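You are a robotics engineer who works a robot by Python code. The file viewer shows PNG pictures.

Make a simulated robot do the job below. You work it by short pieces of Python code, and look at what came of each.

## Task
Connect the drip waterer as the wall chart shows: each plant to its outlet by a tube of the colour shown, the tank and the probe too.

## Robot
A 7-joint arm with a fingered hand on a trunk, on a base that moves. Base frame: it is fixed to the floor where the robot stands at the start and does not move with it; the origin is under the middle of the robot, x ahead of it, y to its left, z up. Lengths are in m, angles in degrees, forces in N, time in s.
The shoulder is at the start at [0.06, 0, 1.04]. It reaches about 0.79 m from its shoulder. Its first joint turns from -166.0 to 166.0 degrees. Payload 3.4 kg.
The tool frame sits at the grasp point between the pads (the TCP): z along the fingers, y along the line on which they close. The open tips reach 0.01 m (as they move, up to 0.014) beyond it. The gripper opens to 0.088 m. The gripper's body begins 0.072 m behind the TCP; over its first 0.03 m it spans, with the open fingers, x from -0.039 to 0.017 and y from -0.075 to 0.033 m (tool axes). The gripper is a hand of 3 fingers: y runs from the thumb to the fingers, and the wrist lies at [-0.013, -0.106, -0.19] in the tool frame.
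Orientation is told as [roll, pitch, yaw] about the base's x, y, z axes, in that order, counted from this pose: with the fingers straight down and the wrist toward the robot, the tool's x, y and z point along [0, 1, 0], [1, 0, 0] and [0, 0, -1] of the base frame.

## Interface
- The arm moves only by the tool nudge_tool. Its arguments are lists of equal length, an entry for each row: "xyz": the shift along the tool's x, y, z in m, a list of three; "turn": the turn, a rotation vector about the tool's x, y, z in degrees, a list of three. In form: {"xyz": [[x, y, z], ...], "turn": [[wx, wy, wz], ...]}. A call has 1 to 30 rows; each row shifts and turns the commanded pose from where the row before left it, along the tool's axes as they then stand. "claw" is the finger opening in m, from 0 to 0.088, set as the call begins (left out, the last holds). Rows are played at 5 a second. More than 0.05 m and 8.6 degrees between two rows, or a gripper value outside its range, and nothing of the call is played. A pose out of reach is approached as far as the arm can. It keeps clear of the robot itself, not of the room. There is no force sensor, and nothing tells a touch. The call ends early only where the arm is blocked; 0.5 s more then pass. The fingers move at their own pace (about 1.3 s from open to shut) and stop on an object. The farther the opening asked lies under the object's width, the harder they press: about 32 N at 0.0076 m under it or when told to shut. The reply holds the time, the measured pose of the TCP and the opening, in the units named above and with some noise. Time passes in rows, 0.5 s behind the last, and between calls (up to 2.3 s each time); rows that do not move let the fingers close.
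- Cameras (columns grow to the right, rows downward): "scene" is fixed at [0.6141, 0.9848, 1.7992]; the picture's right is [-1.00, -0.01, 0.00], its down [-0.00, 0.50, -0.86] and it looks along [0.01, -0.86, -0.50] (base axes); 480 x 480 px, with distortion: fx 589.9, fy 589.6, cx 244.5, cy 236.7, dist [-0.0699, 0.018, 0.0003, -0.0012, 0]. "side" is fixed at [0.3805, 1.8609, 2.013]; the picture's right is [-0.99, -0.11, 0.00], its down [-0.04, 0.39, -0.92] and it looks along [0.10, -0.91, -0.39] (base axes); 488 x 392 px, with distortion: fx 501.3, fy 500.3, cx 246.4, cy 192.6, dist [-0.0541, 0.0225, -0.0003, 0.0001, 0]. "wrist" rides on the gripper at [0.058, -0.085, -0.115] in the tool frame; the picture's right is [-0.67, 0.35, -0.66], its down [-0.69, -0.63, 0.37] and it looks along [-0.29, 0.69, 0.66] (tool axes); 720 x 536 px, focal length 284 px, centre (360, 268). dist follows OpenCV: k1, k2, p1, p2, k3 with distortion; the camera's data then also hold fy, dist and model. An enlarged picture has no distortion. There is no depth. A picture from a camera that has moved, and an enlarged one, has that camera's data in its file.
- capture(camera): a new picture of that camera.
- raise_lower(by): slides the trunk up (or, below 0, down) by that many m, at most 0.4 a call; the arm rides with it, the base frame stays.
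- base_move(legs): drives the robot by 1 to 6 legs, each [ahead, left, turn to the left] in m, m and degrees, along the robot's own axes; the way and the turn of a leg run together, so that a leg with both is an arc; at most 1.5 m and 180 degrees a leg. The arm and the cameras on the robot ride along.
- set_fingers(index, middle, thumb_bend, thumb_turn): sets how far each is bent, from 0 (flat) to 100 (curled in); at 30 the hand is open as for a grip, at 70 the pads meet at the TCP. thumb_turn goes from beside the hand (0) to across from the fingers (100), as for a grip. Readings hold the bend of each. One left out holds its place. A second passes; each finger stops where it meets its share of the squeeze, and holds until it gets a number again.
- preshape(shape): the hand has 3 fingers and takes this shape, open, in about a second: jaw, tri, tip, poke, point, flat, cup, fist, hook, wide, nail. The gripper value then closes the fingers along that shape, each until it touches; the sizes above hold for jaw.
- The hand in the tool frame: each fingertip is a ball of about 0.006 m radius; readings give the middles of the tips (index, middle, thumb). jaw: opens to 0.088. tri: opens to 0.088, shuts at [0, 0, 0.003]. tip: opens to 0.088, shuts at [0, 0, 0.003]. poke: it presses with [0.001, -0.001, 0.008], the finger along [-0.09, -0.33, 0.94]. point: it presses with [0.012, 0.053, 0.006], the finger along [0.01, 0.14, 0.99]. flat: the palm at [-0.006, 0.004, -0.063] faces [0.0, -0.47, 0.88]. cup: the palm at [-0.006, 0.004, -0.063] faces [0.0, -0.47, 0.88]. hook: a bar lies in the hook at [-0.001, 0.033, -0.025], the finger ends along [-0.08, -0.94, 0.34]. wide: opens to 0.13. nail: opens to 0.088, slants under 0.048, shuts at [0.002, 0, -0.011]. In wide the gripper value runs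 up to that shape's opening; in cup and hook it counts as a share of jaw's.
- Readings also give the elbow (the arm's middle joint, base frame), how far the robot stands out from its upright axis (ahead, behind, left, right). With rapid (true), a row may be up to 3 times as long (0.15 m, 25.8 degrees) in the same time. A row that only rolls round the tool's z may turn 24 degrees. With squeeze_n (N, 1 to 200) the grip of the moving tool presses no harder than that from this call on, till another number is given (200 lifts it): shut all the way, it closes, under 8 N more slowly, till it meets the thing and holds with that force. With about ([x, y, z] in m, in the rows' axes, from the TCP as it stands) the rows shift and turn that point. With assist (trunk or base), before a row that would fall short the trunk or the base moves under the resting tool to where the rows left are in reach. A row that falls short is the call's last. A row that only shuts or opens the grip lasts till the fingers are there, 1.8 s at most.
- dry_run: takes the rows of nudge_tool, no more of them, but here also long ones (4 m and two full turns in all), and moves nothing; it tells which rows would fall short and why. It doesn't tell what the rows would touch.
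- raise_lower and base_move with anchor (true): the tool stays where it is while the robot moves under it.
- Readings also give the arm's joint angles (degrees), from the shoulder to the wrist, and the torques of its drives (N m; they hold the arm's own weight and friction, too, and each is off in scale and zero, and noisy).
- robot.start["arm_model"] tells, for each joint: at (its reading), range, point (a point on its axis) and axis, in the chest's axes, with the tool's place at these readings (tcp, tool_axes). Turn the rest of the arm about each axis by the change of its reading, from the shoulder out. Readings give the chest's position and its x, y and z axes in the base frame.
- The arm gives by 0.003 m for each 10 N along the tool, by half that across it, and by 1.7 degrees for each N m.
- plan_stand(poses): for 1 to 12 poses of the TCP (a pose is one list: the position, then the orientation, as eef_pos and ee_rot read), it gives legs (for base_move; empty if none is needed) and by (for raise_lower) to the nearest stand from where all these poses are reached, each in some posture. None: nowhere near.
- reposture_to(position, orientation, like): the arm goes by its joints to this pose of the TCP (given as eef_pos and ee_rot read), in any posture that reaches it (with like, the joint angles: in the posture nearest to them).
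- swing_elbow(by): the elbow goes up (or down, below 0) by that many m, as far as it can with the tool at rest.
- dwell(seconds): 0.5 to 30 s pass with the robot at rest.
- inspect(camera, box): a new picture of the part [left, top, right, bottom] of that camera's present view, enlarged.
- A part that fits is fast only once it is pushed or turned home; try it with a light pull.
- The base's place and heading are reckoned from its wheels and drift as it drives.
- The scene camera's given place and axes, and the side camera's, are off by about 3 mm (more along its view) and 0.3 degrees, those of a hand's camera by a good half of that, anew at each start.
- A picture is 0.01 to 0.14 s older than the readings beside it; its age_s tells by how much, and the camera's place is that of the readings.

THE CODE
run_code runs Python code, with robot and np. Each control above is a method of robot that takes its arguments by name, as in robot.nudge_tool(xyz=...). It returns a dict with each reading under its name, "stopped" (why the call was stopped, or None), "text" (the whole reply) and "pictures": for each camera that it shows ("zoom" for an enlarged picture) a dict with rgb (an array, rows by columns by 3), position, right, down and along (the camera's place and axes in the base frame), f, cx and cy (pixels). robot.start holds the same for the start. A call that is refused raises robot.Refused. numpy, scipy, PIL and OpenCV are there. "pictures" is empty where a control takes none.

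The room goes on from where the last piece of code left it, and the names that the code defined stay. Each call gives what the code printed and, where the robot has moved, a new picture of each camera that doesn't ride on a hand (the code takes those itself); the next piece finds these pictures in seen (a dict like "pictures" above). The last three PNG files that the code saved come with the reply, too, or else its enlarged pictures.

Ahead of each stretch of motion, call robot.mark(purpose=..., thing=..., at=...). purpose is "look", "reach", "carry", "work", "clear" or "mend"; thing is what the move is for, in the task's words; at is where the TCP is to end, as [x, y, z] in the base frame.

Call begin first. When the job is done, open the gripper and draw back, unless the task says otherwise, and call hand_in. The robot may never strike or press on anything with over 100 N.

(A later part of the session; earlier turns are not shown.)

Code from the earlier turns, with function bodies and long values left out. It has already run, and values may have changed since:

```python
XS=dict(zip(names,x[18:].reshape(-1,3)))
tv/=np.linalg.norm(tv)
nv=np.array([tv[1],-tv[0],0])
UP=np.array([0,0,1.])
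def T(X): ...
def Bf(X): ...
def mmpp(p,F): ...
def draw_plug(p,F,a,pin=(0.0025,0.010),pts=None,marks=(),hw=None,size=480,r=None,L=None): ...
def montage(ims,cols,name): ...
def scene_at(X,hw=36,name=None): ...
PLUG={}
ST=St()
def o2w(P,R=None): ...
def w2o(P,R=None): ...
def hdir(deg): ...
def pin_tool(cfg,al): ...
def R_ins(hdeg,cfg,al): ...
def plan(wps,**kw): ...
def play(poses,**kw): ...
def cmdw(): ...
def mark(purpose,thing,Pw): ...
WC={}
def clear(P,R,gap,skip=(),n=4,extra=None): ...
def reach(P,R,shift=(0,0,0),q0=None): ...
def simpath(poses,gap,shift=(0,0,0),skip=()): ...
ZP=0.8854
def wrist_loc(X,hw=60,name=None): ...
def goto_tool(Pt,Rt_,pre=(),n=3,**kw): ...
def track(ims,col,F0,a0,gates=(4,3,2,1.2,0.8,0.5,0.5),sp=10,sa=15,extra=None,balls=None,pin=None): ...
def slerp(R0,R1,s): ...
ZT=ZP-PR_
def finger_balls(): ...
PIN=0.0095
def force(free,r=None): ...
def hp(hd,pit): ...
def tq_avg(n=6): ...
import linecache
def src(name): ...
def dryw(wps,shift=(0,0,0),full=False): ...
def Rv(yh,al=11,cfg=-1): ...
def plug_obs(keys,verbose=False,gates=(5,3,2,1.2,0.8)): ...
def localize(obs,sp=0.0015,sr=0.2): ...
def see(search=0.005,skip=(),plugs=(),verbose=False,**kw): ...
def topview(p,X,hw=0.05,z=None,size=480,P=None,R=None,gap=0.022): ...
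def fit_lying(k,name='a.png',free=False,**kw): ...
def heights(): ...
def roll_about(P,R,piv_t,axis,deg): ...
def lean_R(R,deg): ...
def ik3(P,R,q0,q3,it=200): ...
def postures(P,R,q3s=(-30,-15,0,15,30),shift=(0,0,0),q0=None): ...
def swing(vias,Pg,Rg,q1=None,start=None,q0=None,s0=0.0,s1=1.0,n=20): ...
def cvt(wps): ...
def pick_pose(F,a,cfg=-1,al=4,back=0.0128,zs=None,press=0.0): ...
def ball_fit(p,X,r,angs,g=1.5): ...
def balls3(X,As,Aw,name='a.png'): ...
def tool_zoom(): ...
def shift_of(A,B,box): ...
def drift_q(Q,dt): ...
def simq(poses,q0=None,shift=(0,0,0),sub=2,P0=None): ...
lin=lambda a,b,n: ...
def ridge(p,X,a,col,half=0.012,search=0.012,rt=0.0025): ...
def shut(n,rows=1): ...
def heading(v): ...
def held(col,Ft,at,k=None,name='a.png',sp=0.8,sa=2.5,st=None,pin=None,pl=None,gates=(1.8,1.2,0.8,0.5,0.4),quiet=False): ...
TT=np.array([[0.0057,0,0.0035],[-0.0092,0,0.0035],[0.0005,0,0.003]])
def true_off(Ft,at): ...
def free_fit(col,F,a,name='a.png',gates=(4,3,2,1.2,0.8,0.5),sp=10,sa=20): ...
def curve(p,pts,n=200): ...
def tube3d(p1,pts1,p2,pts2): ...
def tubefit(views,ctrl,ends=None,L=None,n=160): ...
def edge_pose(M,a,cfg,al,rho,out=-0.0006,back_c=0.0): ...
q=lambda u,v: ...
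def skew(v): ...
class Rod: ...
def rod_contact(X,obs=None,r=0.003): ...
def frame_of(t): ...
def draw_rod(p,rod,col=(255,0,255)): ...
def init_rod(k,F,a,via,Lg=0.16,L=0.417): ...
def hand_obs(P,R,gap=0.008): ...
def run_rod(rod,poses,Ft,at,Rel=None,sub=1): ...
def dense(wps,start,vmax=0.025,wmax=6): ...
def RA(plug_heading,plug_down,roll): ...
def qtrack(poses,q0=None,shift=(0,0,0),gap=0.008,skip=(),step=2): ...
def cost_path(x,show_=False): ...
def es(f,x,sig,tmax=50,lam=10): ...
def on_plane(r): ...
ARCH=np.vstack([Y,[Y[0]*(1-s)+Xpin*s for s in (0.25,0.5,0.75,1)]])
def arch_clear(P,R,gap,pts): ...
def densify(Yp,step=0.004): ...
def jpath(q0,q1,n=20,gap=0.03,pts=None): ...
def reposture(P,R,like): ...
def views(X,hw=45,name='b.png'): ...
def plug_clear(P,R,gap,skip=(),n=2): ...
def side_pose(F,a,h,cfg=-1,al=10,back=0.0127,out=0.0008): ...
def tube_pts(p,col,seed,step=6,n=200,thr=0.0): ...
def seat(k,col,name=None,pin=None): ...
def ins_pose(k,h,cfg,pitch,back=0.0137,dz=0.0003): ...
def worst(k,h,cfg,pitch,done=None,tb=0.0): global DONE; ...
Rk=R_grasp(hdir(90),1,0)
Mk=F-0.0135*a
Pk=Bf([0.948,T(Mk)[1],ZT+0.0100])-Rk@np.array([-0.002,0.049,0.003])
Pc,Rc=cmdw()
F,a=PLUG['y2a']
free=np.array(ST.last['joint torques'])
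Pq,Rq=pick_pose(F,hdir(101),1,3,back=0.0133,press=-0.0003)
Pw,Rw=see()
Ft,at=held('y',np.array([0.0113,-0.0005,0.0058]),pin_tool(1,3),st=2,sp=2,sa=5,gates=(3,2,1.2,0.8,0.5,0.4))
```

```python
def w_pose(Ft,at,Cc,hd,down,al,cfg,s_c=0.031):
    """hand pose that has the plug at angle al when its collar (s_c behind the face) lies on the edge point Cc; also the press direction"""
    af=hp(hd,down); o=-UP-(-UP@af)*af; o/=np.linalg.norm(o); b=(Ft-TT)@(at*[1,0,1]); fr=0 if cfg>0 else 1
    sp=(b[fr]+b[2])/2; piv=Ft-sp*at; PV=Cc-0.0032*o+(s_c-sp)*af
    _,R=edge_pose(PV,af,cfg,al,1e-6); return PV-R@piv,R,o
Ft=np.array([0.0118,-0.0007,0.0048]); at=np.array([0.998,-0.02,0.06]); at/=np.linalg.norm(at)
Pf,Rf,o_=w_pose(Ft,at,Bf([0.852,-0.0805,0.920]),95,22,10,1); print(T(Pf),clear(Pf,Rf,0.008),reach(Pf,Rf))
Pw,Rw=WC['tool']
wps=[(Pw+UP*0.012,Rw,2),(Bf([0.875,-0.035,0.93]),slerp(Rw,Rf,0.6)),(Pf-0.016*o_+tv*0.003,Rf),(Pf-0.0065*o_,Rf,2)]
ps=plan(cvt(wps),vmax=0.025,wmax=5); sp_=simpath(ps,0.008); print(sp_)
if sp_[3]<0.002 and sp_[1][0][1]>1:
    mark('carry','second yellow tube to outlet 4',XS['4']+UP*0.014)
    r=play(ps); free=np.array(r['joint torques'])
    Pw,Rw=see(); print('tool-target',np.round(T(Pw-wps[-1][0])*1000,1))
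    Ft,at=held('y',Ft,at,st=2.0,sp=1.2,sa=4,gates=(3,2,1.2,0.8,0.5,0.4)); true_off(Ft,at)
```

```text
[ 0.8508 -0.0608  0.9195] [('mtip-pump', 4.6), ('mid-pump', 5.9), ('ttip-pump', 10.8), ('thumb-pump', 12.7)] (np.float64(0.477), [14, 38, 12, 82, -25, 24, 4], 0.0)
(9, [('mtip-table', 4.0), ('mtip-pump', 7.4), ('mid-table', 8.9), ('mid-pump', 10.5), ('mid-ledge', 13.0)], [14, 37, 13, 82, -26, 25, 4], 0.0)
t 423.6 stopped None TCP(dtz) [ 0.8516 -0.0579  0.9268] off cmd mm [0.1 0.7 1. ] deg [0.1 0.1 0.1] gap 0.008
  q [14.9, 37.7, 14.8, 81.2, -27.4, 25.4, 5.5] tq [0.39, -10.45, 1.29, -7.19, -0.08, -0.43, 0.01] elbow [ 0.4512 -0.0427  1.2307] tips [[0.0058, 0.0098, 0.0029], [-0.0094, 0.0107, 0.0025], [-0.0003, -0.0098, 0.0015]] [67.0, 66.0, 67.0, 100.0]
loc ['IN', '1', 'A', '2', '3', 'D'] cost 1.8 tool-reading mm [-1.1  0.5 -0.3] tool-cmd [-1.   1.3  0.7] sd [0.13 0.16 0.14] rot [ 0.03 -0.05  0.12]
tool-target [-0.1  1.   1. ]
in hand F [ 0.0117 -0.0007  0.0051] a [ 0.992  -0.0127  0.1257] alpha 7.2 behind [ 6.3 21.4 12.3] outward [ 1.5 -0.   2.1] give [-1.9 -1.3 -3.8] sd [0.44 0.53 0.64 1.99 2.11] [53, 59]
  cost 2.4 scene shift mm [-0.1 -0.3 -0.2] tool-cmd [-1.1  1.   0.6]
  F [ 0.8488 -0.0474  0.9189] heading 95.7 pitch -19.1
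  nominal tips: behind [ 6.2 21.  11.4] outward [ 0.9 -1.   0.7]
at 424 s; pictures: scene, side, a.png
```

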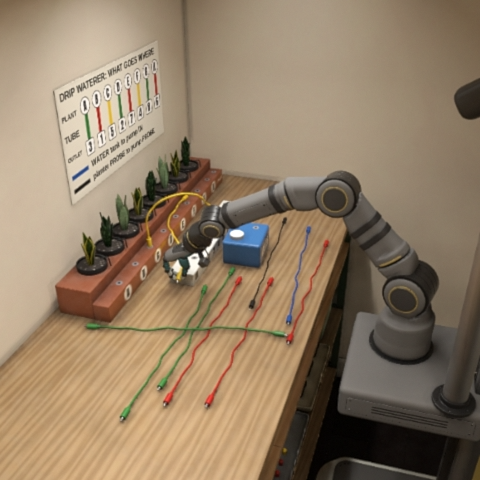

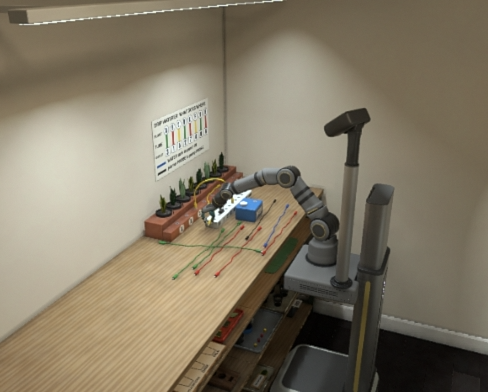

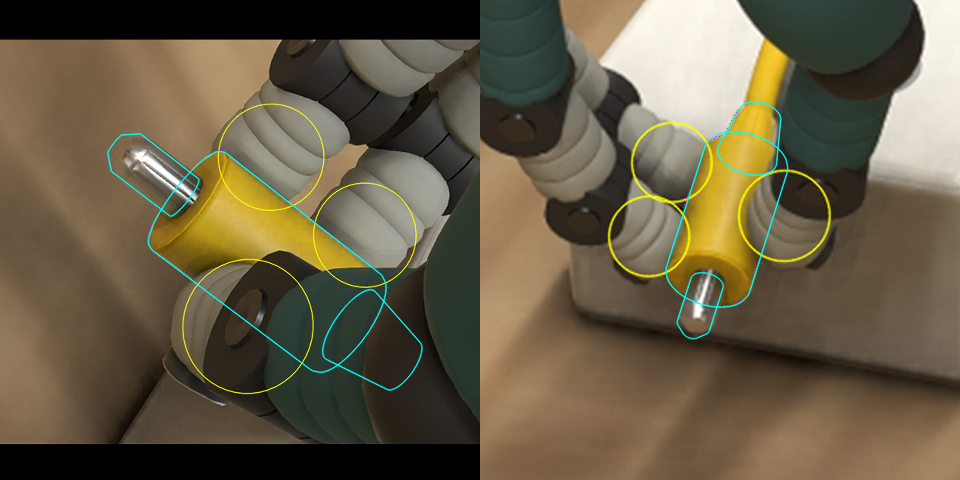

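```python
for n in ['goto_tool','play','plan','held','true_off','w_pose','ins_pose','R_ins','R_for','pin_tool','push','shut','seat','in_socket','force','cmdw','simpath','clear','mark','views']:
    try:
        print(src(n))
    except Exception as e:
        print(n,'ERR',e)
```

```text
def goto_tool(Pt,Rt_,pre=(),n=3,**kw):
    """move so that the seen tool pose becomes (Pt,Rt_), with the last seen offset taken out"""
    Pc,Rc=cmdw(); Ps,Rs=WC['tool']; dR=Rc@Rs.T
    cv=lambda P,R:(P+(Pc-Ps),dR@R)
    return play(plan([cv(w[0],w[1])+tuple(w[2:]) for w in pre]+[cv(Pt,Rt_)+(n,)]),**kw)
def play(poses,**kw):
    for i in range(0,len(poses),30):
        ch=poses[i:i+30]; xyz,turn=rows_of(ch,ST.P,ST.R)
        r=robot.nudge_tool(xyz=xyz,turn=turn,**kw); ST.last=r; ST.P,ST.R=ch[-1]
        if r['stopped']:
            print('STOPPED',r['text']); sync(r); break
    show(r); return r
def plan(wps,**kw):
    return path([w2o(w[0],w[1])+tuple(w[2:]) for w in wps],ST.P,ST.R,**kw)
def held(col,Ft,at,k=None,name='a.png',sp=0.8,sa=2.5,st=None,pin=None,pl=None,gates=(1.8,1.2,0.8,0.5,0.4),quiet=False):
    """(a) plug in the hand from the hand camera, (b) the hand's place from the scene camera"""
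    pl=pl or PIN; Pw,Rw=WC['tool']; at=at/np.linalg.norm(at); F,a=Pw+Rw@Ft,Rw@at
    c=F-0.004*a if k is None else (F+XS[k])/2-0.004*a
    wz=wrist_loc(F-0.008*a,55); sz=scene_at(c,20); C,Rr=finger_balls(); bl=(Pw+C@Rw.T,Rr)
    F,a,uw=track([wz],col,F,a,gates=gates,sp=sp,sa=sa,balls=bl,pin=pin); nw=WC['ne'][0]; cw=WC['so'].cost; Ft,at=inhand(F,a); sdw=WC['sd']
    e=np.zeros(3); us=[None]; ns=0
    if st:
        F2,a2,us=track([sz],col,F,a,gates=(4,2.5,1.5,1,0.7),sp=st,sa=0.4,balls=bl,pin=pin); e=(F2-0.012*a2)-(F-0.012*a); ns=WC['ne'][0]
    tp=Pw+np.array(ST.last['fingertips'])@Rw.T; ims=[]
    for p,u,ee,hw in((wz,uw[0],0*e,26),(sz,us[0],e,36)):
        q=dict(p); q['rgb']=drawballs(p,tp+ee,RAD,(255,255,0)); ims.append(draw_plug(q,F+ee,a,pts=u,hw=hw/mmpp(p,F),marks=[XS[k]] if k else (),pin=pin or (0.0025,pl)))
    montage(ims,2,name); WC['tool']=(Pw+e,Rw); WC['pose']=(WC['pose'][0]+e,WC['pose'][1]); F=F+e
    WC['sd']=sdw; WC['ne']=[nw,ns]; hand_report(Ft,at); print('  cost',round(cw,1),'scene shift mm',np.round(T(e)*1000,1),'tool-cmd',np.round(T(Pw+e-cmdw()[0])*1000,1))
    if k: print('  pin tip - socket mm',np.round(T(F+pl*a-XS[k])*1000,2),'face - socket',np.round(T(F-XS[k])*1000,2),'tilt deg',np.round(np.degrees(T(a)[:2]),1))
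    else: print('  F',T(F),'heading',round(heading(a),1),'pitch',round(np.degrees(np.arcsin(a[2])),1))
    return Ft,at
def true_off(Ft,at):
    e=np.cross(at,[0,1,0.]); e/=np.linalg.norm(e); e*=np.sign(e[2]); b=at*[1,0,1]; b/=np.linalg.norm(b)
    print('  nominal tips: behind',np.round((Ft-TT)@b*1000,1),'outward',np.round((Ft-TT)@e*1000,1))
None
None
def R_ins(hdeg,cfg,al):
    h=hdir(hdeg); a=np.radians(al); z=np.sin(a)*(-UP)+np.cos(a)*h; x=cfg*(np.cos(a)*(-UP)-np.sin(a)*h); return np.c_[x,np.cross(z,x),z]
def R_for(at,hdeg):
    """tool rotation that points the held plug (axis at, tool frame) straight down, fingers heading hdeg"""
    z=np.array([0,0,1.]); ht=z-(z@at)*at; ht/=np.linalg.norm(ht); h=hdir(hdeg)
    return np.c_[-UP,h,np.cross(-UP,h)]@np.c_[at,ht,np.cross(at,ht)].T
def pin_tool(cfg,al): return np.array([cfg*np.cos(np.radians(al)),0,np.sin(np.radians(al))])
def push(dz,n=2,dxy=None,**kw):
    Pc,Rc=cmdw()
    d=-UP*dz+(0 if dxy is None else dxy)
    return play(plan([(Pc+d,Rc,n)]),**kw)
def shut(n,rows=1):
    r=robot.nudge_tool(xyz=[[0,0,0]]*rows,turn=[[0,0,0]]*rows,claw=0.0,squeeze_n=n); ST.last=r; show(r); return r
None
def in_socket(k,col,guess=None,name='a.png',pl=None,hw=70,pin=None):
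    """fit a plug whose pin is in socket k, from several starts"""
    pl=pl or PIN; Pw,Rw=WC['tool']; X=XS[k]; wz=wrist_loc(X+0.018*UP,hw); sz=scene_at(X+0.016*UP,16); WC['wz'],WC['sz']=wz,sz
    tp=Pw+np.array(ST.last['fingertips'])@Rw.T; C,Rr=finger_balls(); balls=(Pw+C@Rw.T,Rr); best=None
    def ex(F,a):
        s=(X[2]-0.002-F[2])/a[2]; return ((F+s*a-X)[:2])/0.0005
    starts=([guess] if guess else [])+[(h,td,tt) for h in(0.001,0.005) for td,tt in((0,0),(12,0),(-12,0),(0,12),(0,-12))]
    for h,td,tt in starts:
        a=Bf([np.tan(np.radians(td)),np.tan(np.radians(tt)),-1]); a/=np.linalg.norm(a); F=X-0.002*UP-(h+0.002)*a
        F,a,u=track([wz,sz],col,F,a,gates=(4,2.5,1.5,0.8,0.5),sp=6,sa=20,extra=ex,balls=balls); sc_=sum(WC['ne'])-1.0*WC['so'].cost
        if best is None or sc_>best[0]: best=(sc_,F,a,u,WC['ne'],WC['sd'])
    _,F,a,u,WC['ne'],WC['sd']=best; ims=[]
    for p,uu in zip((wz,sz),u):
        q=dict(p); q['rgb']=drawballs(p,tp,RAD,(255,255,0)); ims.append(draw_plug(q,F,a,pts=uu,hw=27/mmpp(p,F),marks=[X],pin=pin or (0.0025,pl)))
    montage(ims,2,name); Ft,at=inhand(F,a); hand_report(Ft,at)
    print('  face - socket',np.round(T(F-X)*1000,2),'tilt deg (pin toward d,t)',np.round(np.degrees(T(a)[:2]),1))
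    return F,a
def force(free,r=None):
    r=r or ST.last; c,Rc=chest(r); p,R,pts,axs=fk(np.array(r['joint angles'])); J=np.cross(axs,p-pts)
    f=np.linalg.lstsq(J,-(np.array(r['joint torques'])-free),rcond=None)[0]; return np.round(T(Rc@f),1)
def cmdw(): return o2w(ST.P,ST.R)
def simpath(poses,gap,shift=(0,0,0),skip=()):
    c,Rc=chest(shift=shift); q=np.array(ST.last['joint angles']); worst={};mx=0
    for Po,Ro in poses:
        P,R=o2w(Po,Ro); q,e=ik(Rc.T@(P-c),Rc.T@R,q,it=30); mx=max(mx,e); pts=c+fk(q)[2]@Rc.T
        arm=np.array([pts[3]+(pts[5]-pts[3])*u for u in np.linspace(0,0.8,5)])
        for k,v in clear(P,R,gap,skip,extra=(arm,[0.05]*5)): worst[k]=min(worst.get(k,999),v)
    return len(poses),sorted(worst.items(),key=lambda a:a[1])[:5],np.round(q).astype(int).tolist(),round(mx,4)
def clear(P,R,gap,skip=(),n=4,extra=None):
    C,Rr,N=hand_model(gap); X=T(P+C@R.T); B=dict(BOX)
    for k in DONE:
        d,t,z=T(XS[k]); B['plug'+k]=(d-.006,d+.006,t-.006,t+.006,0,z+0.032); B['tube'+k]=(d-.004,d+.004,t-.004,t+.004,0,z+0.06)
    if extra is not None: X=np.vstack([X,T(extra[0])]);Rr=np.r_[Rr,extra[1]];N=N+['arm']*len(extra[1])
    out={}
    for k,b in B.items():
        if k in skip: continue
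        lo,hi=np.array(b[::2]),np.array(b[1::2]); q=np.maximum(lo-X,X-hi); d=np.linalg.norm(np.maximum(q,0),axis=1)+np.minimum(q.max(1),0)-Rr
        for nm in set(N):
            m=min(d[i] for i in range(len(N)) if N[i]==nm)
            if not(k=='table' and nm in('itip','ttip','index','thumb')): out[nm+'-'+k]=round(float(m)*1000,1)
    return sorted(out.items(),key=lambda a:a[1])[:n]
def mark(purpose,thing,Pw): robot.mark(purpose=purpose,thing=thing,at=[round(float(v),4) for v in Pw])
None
at 424 s; pictures: none, as the robot has not moved
```

```python
import inspect as _i
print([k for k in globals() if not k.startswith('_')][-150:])
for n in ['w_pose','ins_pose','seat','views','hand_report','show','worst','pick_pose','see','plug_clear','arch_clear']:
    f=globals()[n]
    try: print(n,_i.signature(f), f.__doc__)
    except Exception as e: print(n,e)
print(src('src'))
print('Pf',T(Pf),'tool',T(WC['tool'][0]),'cmd',T(cmdw()[0]))
print(Ft,at)
```

```text
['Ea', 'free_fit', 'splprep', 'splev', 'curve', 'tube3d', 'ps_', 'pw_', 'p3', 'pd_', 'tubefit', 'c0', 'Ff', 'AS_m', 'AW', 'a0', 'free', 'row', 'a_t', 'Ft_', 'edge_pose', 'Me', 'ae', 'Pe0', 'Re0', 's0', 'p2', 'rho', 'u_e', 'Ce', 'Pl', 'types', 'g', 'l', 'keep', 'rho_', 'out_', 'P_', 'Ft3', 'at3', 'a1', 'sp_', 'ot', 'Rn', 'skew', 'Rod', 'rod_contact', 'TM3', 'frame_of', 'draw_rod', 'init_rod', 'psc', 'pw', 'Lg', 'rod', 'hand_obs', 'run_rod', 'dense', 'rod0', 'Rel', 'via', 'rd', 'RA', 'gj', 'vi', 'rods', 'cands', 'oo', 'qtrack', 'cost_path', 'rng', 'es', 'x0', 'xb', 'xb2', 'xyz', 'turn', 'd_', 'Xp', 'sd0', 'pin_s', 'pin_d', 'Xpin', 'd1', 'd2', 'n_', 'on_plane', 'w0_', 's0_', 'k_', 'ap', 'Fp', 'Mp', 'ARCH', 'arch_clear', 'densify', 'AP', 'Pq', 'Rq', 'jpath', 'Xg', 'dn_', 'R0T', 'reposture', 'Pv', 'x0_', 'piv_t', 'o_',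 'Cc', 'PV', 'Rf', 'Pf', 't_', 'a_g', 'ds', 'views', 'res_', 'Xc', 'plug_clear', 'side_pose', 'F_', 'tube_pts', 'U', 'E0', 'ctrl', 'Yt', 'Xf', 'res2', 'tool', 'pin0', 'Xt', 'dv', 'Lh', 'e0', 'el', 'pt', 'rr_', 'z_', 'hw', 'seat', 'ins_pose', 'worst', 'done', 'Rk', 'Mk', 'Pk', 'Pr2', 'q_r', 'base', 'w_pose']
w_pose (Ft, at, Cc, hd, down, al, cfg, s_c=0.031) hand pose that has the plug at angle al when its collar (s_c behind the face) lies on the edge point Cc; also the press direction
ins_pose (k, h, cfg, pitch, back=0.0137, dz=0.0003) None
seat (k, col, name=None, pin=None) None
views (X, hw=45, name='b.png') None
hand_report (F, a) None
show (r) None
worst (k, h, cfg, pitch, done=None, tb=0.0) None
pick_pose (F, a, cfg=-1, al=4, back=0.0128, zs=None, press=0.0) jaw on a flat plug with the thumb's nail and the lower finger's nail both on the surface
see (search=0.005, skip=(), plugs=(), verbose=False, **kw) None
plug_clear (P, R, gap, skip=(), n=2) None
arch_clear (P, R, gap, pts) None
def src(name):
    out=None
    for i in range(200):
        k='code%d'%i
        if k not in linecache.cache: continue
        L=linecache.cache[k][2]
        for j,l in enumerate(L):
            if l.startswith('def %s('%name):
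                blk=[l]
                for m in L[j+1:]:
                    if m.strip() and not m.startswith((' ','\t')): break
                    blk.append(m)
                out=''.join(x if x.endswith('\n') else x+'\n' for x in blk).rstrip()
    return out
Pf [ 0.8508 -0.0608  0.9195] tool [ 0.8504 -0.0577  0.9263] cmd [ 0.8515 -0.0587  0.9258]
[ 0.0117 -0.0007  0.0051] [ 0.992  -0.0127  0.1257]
at 424 s; pictures: none, as the robot has not moved
```

```python
ks=[k for k in linecache.cache if k.startswith('code')]
print(len(ks),ks[-5:])
def src(name):
    out=None
    for k in sorted([k for k in linecache.cache if k.startswith('code') and k[4:].isdigit()],key=lambda s:int(s[4:])):
        L=linecache.cache[k][2]
        for j,l in enumerate(L):
            if l.startswith('def %s('%name):
                blk=[l]
                for m in L[j+1:]:
                    if m.strip() and not m.startswith((' ','\t')): break
                    blk.append(m)
                out=''.join(x if x.endswith('\n') else x+'\n' for x in blk).rstrip()
    return out
for n in ['w_pose','ins_pose','seat','views','hand_report','show','worst','pick_pose','see','plug_clear','arch_clear','path','fit_lying','replug','side_pose','edge_pose','run_rod','init_rod']:
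    print(src(n))
last=sorted([k for k in linecache.cache if k.startswith('code') and k[4:].isdigit()],key=lambda s:int(s[4:]))[-5:-2]
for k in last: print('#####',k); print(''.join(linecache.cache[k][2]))
```

```text
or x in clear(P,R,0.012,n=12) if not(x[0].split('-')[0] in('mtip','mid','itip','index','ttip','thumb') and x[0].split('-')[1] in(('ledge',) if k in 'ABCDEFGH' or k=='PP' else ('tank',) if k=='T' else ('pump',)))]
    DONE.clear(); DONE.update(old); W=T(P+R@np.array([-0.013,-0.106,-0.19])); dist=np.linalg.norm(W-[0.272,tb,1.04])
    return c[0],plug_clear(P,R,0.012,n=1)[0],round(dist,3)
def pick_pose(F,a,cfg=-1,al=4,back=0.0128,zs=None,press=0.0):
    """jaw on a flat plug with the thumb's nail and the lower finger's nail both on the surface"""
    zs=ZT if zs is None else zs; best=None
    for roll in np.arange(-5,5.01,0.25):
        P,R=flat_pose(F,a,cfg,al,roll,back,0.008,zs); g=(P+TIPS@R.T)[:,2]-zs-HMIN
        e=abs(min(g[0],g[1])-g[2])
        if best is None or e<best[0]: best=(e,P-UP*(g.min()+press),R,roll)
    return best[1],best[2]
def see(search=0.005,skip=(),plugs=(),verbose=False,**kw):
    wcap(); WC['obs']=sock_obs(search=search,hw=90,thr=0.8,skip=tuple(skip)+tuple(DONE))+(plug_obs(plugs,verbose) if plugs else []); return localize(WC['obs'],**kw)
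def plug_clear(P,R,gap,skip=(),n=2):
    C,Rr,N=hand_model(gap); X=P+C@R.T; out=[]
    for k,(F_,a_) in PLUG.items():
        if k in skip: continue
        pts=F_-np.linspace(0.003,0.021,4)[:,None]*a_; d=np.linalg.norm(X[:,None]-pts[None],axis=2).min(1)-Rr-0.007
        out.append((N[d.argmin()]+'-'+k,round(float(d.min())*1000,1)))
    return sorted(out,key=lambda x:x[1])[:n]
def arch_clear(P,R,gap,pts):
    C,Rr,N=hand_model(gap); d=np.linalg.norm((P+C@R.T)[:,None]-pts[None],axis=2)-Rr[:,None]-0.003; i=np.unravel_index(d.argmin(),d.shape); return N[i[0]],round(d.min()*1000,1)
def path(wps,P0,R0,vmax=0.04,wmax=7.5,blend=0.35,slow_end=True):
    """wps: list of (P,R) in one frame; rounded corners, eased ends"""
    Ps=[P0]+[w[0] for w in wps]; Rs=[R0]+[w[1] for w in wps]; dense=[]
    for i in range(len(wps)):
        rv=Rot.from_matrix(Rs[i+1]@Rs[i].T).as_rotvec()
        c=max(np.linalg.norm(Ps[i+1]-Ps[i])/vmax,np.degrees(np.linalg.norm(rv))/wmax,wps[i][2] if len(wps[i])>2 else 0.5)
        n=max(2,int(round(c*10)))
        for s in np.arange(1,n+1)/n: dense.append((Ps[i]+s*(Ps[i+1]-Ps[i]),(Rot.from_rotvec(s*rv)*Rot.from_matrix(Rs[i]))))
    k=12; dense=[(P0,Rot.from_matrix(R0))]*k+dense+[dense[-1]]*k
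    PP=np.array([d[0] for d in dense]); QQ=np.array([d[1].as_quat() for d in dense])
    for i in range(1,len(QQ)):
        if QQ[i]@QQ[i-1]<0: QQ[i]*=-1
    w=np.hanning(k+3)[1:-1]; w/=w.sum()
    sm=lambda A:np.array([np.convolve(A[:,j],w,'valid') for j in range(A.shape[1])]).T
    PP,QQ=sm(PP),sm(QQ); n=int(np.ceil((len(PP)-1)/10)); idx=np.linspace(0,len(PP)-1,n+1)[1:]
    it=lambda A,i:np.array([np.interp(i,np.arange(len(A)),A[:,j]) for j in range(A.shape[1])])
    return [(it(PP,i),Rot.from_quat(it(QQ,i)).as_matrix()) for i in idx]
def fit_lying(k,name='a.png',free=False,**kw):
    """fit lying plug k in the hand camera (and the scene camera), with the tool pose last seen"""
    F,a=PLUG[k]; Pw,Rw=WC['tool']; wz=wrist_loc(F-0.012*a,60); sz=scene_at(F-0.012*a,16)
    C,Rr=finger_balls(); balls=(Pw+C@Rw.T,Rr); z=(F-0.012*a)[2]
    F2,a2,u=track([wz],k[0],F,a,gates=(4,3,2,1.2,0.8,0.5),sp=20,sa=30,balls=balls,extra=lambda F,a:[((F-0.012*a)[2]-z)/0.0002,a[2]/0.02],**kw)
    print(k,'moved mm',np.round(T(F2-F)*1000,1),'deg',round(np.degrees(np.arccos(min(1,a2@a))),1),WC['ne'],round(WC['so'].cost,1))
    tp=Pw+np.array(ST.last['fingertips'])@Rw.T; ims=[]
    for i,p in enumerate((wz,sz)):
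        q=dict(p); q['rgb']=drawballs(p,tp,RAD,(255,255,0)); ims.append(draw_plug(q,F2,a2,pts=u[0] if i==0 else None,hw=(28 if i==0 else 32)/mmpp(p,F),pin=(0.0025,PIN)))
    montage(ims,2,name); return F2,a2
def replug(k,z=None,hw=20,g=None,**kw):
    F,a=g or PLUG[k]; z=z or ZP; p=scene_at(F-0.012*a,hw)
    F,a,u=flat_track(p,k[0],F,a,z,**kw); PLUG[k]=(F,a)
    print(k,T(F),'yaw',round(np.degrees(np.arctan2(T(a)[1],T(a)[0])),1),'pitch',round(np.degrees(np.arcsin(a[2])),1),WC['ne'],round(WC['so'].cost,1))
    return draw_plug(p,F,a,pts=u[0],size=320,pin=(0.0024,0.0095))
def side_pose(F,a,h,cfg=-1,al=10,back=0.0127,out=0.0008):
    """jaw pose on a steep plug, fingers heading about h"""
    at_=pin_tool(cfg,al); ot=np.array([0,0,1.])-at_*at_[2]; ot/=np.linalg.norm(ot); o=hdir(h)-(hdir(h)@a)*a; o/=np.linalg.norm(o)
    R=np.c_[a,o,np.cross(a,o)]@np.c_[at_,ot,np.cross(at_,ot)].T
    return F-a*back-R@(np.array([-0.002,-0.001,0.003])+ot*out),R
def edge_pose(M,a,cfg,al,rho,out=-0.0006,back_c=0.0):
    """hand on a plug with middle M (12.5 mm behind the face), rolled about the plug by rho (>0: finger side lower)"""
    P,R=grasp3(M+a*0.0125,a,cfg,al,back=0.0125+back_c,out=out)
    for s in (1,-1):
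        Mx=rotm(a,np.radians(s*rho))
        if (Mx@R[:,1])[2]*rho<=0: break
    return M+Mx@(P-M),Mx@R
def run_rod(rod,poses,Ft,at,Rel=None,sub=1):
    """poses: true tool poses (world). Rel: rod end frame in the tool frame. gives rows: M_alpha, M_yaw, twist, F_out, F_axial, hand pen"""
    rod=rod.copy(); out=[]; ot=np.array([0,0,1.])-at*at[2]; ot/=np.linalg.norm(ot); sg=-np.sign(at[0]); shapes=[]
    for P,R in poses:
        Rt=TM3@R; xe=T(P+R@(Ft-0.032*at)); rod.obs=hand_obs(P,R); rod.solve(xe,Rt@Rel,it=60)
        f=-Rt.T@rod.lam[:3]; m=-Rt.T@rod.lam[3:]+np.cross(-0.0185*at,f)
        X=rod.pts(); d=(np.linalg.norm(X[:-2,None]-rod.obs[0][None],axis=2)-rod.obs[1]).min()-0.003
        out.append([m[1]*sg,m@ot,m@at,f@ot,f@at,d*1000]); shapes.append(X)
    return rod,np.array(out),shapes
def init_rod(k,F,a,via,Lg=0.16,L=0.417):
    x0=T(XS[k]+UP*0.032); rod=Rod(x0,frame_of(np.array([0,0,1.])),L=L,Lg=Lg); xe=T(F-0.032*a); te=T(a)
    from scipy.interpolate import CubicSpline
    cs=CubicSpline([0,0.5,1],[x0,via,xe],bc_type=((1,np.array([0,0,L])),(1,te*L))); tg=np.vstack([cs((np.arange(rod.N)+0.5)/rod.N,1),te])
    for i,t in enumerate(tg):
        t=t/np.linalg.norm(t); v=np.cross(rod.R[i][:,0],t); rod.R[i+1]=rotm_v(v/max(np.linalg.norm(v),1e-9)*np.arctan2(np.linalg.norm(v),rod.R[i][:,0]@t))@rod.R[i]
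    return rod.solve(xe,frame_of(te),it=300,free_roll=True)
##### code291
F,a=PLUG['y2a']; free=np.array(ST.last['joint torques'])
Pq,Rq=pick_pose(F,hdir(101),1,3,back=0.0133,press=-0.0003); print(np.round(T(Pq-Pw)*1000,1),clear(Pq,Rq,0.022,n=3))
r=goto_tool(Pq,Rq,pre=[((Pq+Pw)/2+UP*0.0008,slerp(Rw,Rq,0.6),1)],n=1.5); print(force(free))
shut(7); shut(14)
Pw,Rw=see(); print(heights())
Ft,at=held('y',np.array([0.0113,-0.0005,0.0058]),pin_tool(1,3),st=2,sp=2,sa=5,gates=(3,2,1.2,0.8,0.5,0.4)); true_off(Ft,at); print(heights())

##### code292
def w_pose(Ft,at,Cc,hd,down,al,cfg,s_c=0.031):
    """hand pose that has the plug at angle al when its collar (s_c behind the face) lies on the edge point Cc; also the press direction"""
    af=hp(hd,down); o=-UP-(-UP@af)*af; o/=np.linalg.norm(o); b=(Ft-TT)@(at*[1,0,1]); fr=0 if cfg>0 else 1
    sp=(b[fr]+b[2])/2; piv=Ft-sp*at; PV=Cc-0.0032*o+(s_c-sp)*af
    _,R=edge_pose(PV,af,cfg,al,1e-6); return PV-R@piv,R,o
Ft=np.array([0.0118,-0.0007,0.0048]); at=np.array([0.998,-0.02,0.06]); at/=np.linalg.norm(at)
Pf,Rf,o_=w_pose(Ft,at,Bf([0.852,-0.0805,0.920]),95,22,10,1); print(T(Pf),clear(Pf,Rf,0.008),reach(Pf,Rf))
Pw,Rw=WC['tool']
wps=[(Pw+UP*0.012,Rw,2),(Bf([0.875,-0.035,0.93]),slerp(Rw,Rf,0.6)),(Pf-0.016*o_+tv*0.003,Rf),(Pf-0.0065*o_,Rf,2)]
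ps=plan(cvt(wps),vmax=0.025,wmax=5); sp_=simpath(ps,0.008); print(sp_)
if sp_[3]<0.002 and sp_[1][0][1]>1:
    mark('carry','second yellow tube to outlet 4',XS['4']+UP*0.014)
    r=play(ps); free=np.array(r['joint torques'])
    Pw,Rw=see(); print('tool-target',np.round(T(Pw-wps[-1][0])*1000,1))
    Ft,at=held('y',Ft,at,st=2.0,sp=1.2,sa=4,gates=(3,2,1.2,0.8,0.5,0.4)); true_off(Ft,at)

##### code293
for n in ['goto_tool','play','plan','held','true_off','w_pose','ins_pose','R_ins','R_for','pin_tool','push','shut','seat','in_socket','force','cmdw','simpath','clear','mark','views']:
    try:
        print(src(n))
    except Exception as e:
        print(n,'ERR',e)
at 424 s; pictures: none, as the robot has not moved
```

```python
print(src('ins_pose')); print(src('seat')); print(src('hand_report'))
r=goto_tool(Pf,Rf,n=3); print(force(free))
Pw,Rw=see(); print('tool-target',np.round(T(Pw-Pf)*1000,1))
Ft,at=held('y',Ft,at,st=2.0,sp=1.2,sa=4,gates=(3,2,1.2,0.8,0.5,0.4)); true_off(Ft,at)
```

```text
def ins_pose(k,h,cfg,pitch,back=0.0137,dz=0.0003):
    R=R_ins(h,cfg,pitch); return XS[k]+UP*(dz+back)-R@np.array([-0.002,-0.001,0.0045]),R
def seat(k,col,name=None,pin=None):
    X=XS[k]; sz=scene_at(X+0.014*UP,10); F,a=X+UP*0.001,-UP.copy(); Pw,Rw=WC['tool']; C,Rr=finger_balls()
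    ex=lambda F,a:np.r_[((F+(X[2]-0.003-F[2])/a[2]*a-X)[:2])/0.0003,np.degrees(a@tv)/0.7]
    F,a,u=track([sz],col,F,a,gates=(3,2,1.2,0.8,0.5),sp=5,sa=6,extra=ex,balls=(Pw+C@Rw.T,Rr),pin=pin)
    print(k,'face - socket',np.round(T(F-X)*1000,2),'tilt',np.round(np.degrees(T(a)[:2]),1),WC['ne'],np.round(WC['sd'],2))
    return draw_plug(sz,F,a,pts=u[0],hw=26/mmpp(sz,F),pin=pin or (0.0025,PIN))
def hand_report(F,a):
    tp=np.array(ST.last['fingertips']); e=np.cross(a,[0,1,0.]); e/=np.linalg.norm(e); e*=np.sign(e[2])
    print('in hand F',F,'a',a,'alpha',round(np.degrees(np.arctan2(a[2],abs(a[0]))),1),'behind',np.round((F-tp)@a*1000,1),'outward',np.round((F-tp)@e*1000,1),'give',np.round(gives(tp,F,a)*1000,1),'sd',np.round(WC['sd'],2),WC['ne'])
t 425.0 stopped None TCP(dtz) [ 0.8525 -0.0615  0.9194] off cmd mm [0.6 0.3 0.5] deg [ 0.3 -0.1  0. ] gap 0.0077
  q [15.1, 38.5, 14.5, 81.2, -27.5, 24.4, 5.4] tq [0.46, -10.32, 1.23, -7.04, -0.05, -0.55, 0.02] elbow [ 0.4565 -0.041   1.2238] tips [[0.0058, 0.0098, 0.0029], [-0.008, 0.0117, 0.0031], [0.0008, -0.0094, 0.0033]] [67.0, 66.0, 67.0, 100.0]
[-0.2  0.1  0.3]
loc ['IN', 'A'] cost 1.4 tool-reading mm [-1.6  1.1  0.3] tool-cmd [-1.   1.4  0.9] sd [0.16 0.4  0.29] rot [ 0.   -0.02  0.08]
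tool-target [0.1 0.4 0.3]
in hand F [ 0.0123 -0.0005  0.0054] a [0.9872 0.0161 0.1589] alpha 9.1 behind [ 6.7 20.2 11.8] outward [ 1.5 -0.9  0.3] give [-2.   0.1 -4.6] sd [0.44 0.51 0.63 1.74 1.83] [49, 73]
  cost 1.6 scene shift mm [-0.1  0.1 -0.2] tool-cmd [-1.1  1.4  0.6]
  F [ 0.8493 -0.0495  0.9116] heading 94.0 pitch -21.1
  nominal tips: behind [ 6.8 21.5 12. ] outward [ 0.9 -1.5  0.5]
at 425 s; pictures: scene, side, a.png
```

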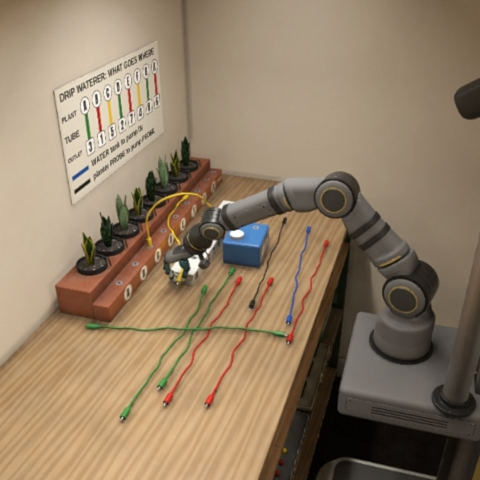

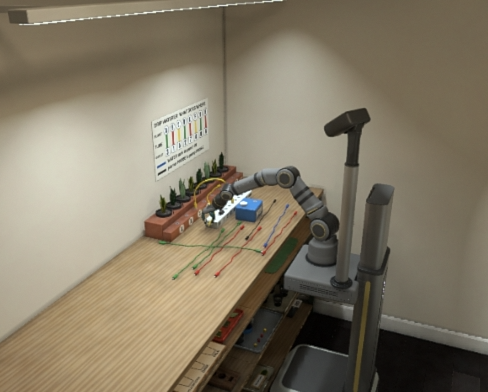

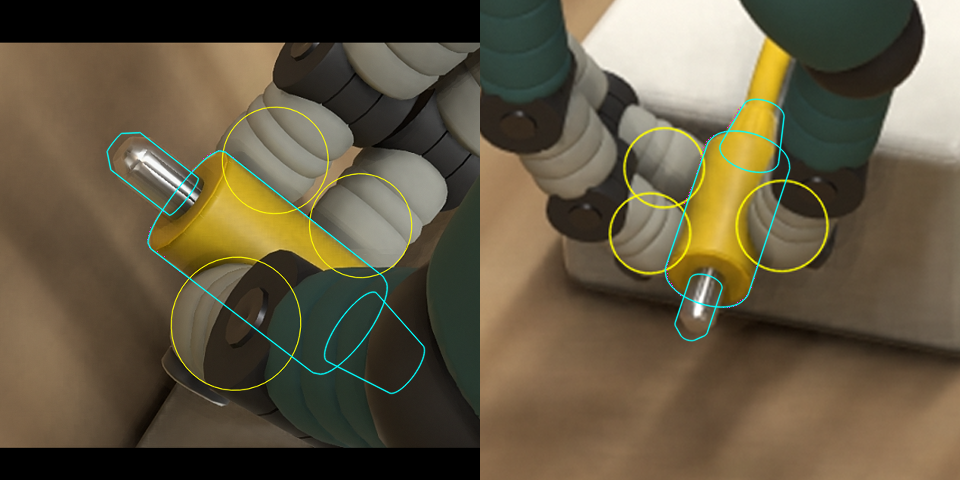

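```python
for h in(-104,-98,-92,-86):
    for p in (9.5,10.5,11.5): print(h,p,worst('4',h,1,p))
Pw,Rw=WC['tool']
Pi,Ri=ins_pose('4',-98,1,10.5); print(T(Pi),clear(Pi,Ri,0.008,n=8),plug_clear(Pi,Ri,0.008,skip=('y2a',)),reach(Pi,Ri))
print(T(Rw[:,2]),T(Rw[:,1]),T(Ri[:,2]),T(Ri[:,1]))
views(XS['4']+UP*0.04,hw=70)
```

```text
-104 9.5 (('cam-table', -0.1), ('cam-g1b', 26.4), np.float64(0.526))
-104 10.5 (('cam-table', 2.2), ('cam-g1b', 26.2), np.float64(0.526))
-104 11.5 (('cam-table', 4.6), ('cam-g1b', 26.2), np.float64(0.525))
-98 9.5 (('cam-table', -0.1), ('cam-g2b', 21.8), np.float64(0.506))
-98 10.5 (('cam-table', 2.2), ('cam-g2b', 22.9), np.float64(0.506))
-98 11.5 (('cam-table', 4.6), ('cam-g2b', 24.0), np.float64(0.505))
-92 9.5 (('cam-table', -0.1), ('cam-g2b', 6.1), np.float64(0.487))
-92 10.5 (('cam-table', 2.2), ('cam-g2b', 7.4), np.float64(0.487))
-92 11.5 (('cam-table', 4.6), ('cam-g2b', 8.8), np.float64(0.487))
-86 9.5 (('cam-table', -0.1), ('cam-g2b', -7.5), np.float64(0.471))
-86 10.5 (('cam-table', 2.2), ('cam-g2b', -5.5), np.float64(0.47))
-86 11.5 (('cam-table', 4.6), ('cam-g2b', -3.5), np.float64(0.47))
[ 0.8469 -0.2784  0.9327] [('itip-pump', 1.4), ('index-pump', 1.8), ('cam-table', 2.2), ('thumb-pump', 4.9), ('ttip-pump', 5.2), ('palm-pump', 8.4), ('flange-pump', 13.4), ('mtip-pump', 14.9)] [('cam-g2b', 22.9), ('cam-g1b', 34.6)] (np.float64(0.505), [-16, 67, -42, 71, -79, 35, 51], 0.0001)
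[ 0.0182 -0.2056 -0.9785] [0.9962 0.0866 0.0004] [-0.1368 -0.9737 -0.1822] [ 0.9903 -0.1392  0.    ]
at 425 s; pictures: b.png
```

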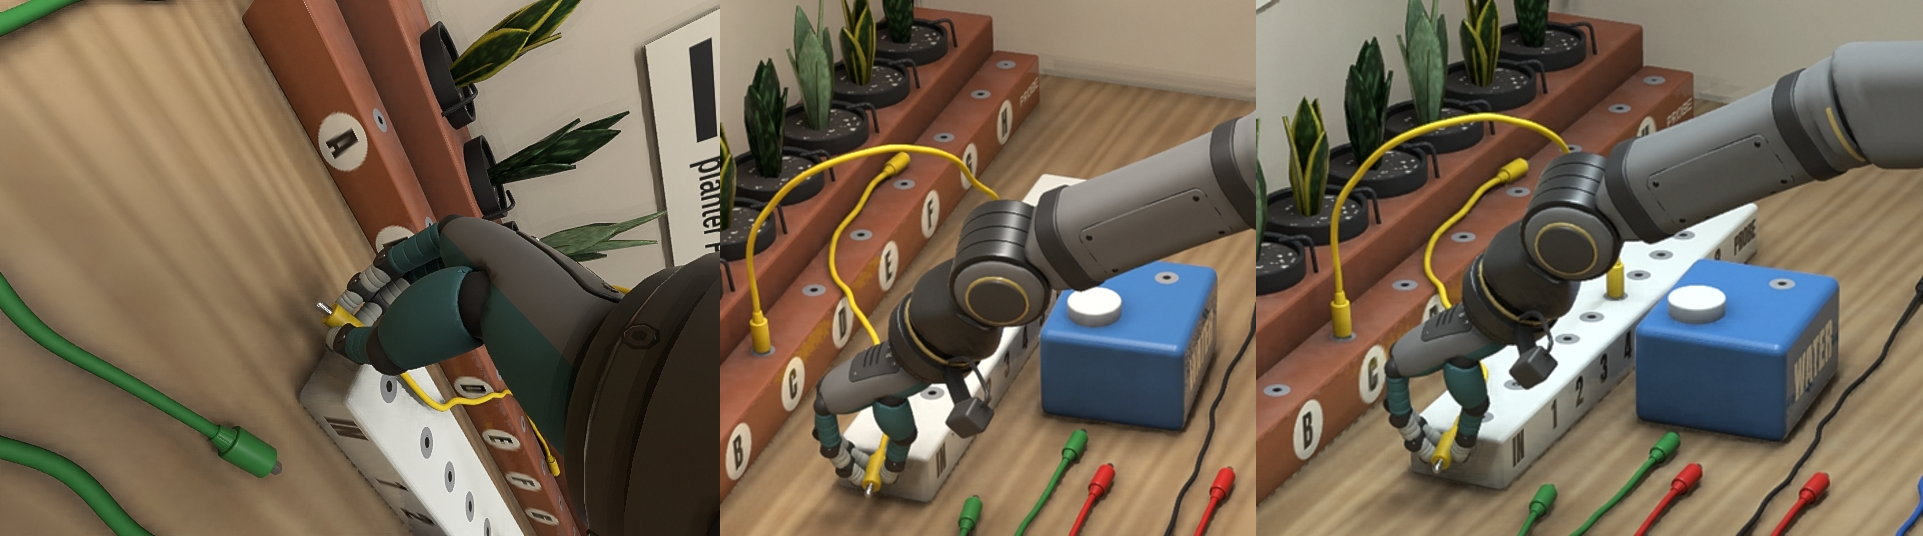

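```python
def hover(k,R,Ft,at,hz,pl=None):
    """tool position that has the pin tip hz above socket k"""
    pl=pl or PIN; return XS[k]+UP*hz-R@(Ft+pl*at)
Ft=np.array([0.0120,-0.0006,0.0053]); at=pin_tool(1,8.5)
Ri=R_ins(-99,1,10.5); Ph=hover('4',Ri,Ft,at,0.007)
Pw,Rw=WC['tool']
wps=[(Pw-0.012*o_,Rw,1.5),(Bf([0.851,-0.095,0.975]),slerp(Rw,Ri,0.3)),(Bf([0.848,-0.2,0.985]),slerp(Rw,Ri,0.8)),(Ph+UP*0.014+tv*0.012,Ri),(Ph,Ri,2.5)]
ps=plan(cvt(wps),vmax=0.025,wmax=5); sp_=simpath(ps,0.008); print(sp_)
print([ (round(T(o2w(*p)[0])[1],3),round(T(o2w(*p)[0])[2],3)) for p in ps])
print(min([plug_clear(*o2w(*p),0.008,skip=('y2a',))[0] for p in ps],key=lambda x:x[1]))
print(ARCH.shape if hasattr(ARCH,'shape') else type(ARCH))
```

```text
(19, [('mtip-pump', 5.1), ('mid-pump', 7.5), ('ttip-pump', 11.2), ('thumb-pump', 14.0), ('itip-pump', 17.2)], [-10, 62, -32, 70, -86, 41, 49], 0.0001)
[(np.float64(-0.06), np.float64(0.923)), (np.float64(-0.059), np.float64(0.93)), (np.float64(-0.067), np.float64(0.941)), (np.float64(-0.076), np.float64(0.952)), (np.float64(-0.086), np.float64(0.962)), (np.float64(-0.096), np.float64(0.973)), (np.float64(-0.11), np.float64(0.976)), (np.float64(-0.125), np.float64(0.977)), (np.float64(-0.141), np.float64(0.979)), (np.float64(-0.156), np.float64(0.98)), (np.float64(-0.171), np.float64(0.981)), (np.float64(-0.186), np.float64(0.983)), (np.float64(-0.202), np.float64(0.983)), (np.float64(-0.225), np.float64(0.977)), (np.float64(-0.249), np.float64(0.969)), (np.float64(-0.269), np.float64(0.962)), (np.float64(-0.275), np.float64(0.956)), (np.float64(-0.28), np.float64(0.951)), (np.float64(-0.282), np.float64(0.948))]
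('cam-g2b', 28.8)
(15, 3)
at 425 s; pictures: none, as the robot has not moved
```

```python
print(np.round(T(ARCH),3)); print(min([arch_clear(*o2w(*p),0.008,densify(ARCH)) for p in ps],key=lambda x:x[1]))
mark('carry','second yellow tube to outlet 4',ins_pose('4',-99,1,10.5)[0])
r=play(ps); free=np.array(r['joint torques'])
Pw,Rw=see(); print('tool-target',np.round(T(Pw-Ph)*1000,1))
Ft,at=held('y',Ft,at,k='4',st=2.0,sp=1.5,sa=5,gates=(3,2,1.2,0.8,0.5,0.4)); true_off(Ft,at)
```

```text
[[ 0.959 -0.168  0.985]
 [ 0.968 -0.159  1.01 ]
 [ 0.971 -0.161  1.039]
 [ 0.964 -0.173  1.065]
 [ 0.942 -0.189  1.084]
 [ 0.921 -0.212  1.083]
 [ 0.896 -0.236  1.067]
 [ 0.872 -0.259  1.039]
 [ 0.853 -0.29   1.014]
 [ 0.845 -0.314  0.979]
 [ 0.844 -0.321  0.955]
 [ 0.939 -0.159  0.969]
 [ 0.919 -0.151  0.954]
 [ 0.899 -0.142  0.938]
 [ 0.879 -0.133  0.922]]
('mid', np.float64(-7.8))
t 429.3 stopped None TCP(dtz) [ 0.8467 -0.2824  0.9478] off cmd mm [-0.7 -0.5 -0.7] deg [ 0.2 -0.  -0.1] gap 0.0077
  q [-9.1, 61.7, -30.2, 69.5, -86.2, 41.7, 47.9] tq [0.13, -12.48, -2.46, -5.62, -0.38, 0.64, 0.08] elbow [0.5139 0.0176 1.1418] tips [[0.0057, 0.0104, 0.0028], [-0.0084, 0.0101, 0.0029], [0.001, -0.0098, 0.0016]] [67.0, 66.0, 67.0, 100.0]
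loc [] cost 0 tool-reading mm [-1.2  0.5  1.5] tool-cmd [-1.9 -0.   0.8] sd [1. 1. 1.] rot [0. 0. 0.]
tool-target [-0.7 -1.5  0.2]
in hand F [ 0.0118 -0.0006  0.0064] a [0.9861 0.0234 0.1642] alpha 9.5 behind [ 6.3 20.2 11.6] outward [2.5 0.1 2.9] give [-1.1 -1.3 -3.9] sd [0.26 1.35 0.25 3.34 3.07] [33, 62]
  cost 2.1 scene shift mm [ 0.4  0.9 -1. ] tool-cmd [-1.4  0.8 -0.2]
  pin tip - socket mm [-0.31 -1.93  6.2 ] face - socket [-0.57 -2.05 15.7 ] tilt deg [1.5 0.7]
  nominal tips: behind [ 6.5 21.2 11.7] outward [ 1.8 -0.6  1.5]
at 429 s; pictures: scene, side, a.png
```

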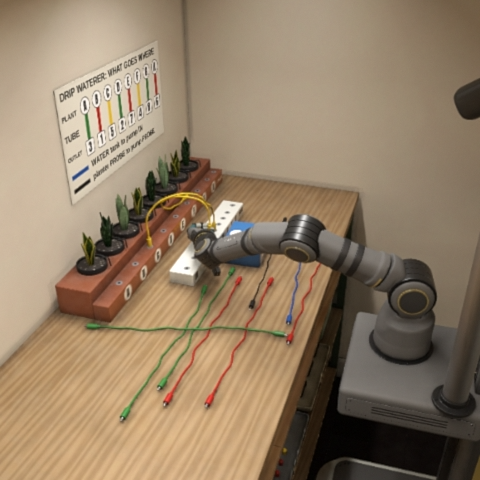

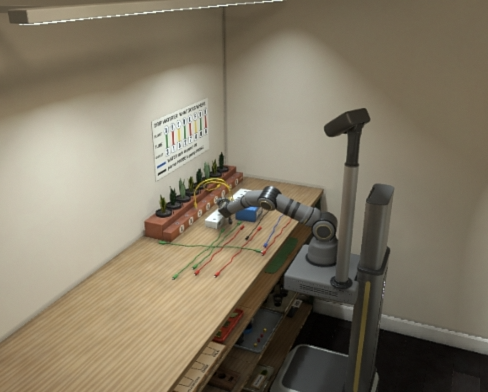

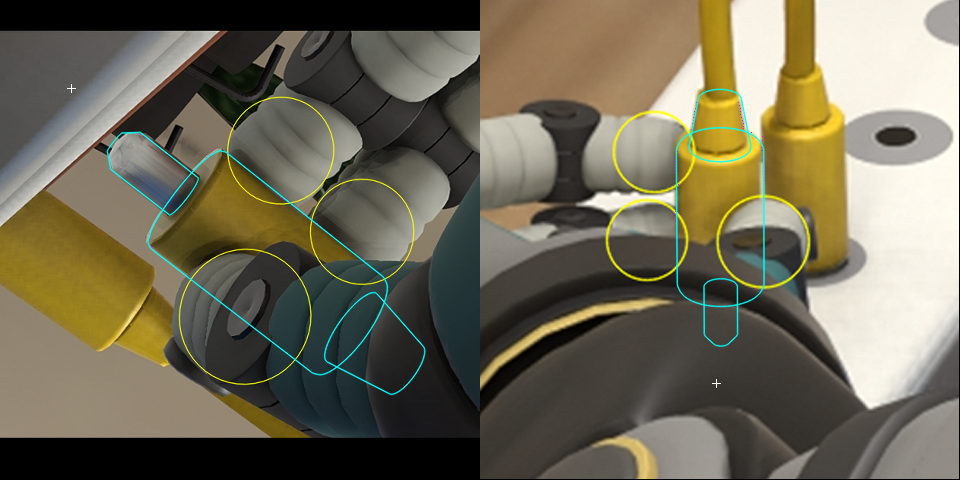

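```python
print(src('track')); print(src('wrist_loc')); print(src('wloc')); print(src('localize')); print(src('plug_obs'))
Pw,Rw=WC['tool']
F5,a5=XS['5']+UP*0.001,-UP.copy()
wz=wrist_loc(F5+UP*0.014,70); sz=scene_at(F5+UP*0.014,16); C,Rr=finger_balls(); bl=(Pw+C@Rw.T,Rr)
print('cam',T(wz['position']))
Fs,as_,us=track([sz],'y',F5,a5,gates=(2,1.2,0.8,0.5),sp=2,sa=2,balls=bl); print('scene',np.round(T(Fs-F5)*1000,2),np.round(np.degrees(T(as_)[:2]),1),WC['ne'])
Fw,aw,uw=track([wz],'y',F5,a5,gates=(3,2,1.2,0.8,0.5),sp=3,sa=2,balls=bl); print('wrist',np.round(T(Fw-F5)*1000,2),np.round(np.degrees(T(aw)[:2]),1),WC['ne'])
montage([draw_plug(wz,Fw,aw,pts=uw[0],hw=30/mmpp(wz,Fw),pin=(0.0025,0.001)),draw_plug(sz,Fs,as_,pts=us[0],hw=30/mmpp(sz,Fs),pin=(0.0025,0.001))],2,'a.png')
```

```text
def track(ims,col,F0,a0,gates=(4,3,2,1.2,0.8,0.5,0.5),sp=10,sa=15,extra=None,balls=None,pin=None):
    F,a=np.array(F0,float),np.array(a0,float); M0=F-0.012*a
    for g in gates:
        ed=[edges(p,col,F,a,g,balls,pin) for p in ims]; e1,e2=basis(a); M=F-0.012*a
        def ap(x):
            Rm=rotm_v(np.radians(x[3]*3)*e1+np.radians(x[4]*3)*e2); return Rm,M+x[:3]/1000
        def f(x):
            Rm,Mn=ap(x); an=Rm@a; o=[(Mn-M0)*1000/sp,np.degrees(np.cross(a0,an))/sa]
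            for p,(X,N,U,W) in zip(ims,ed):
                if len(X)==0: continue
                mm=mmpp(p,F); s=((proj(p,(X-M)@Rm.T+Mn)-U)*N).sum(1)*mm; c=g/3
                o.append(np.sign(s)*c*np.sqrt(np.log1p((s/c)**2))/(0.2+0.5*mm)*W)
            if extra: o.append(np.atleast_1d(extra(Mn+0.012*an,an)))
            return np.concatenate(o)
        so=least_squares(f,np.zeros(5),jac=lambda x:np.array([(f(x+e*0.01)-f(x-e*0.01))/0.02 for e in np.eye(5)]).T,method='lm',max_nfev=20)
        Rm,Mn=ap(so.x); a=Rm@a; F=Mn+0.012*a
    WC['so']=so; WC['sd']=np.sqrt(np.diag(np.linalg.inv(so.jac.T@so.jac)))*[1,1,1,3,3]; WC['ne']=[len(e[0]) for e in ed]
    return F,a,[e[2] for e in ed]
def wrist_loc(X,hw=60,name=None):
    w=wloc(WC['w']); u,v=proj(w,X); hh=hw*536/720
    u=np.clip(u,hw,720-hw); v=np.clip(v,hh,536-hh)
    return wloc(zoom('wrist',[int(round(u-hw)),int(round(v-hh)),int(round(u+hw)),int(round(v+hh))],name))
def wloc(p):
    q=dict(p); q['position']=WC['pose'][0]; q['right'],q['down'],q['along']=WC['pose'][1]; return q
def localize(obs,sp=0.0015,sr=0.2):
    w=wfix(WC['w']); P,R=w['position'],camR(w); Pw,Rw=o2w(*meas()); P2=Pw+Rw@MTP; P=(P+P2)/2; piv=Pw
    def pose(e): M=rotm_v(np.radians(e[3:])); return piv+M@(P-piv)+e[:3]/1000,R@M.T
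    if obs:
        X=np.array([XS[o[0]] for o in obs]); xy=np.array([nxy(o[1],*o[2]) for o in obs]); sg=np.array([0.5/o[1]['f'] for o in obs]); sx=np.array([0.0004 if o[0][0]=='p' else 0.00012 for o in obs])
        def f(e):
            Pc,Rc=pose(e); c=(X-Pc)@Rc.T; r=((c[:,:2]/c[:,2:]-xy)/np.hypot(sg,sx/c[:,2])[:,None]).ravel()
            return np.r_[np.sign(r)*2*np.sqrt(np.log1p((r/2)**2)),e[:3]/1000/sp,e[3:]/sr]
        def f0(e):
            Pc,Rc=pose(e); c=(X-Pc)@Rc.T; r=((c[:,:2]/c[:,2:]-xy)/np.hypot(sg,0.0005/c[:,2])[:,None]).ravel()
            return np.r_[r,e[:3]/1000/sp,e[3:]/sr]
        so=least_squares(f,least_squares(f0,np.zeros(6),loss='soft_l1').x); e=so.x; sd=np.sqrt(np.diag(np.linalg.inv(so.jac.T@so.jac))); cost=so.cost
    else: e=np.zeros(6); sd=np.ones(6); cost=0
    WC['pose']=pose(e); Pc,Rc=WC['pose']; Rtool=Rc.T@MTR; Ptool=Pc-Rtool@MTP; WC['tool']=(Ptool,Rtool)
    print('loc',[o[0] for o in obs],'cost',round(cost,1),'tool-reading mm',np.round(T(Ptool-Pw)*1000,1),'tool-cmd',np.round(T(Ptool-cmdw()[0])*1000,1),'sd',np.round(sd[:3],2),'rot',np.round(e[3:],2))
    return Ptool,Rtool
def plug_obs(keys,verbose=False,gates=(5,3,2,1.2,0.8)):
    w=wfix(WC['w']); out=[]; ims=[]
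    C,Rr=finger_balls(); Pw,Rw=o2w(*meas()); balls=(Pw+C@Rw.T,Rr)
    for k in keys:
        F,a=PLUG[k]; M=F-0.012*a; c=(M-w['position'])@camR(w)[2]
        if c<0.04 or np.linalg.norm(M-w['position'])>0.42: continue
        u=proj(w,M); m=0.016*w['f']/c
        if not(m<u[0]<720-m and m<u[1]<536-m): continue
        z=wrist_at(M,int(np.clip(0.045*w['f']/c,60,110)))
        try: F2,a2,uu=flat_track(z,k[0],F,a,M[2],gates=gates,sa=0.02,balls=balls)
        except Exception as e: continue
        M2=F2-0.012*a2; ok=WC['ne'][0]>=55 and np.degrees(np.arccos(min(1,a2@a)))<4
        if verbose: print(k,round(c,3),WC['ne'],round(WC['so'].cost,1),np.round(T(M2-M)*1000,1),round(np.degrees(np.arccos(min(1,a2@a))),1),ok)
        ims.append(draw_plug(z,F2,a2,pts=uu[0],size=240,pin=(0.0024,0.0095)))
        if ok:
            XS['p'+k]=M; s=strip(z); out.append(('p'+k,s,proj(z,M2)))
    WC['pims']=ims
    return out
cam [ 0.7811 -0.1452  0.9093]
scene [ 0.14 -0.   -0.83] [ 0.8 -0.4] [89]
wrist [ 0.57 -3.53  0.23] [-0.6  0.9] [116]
at 429 s; pictures: a.png
```

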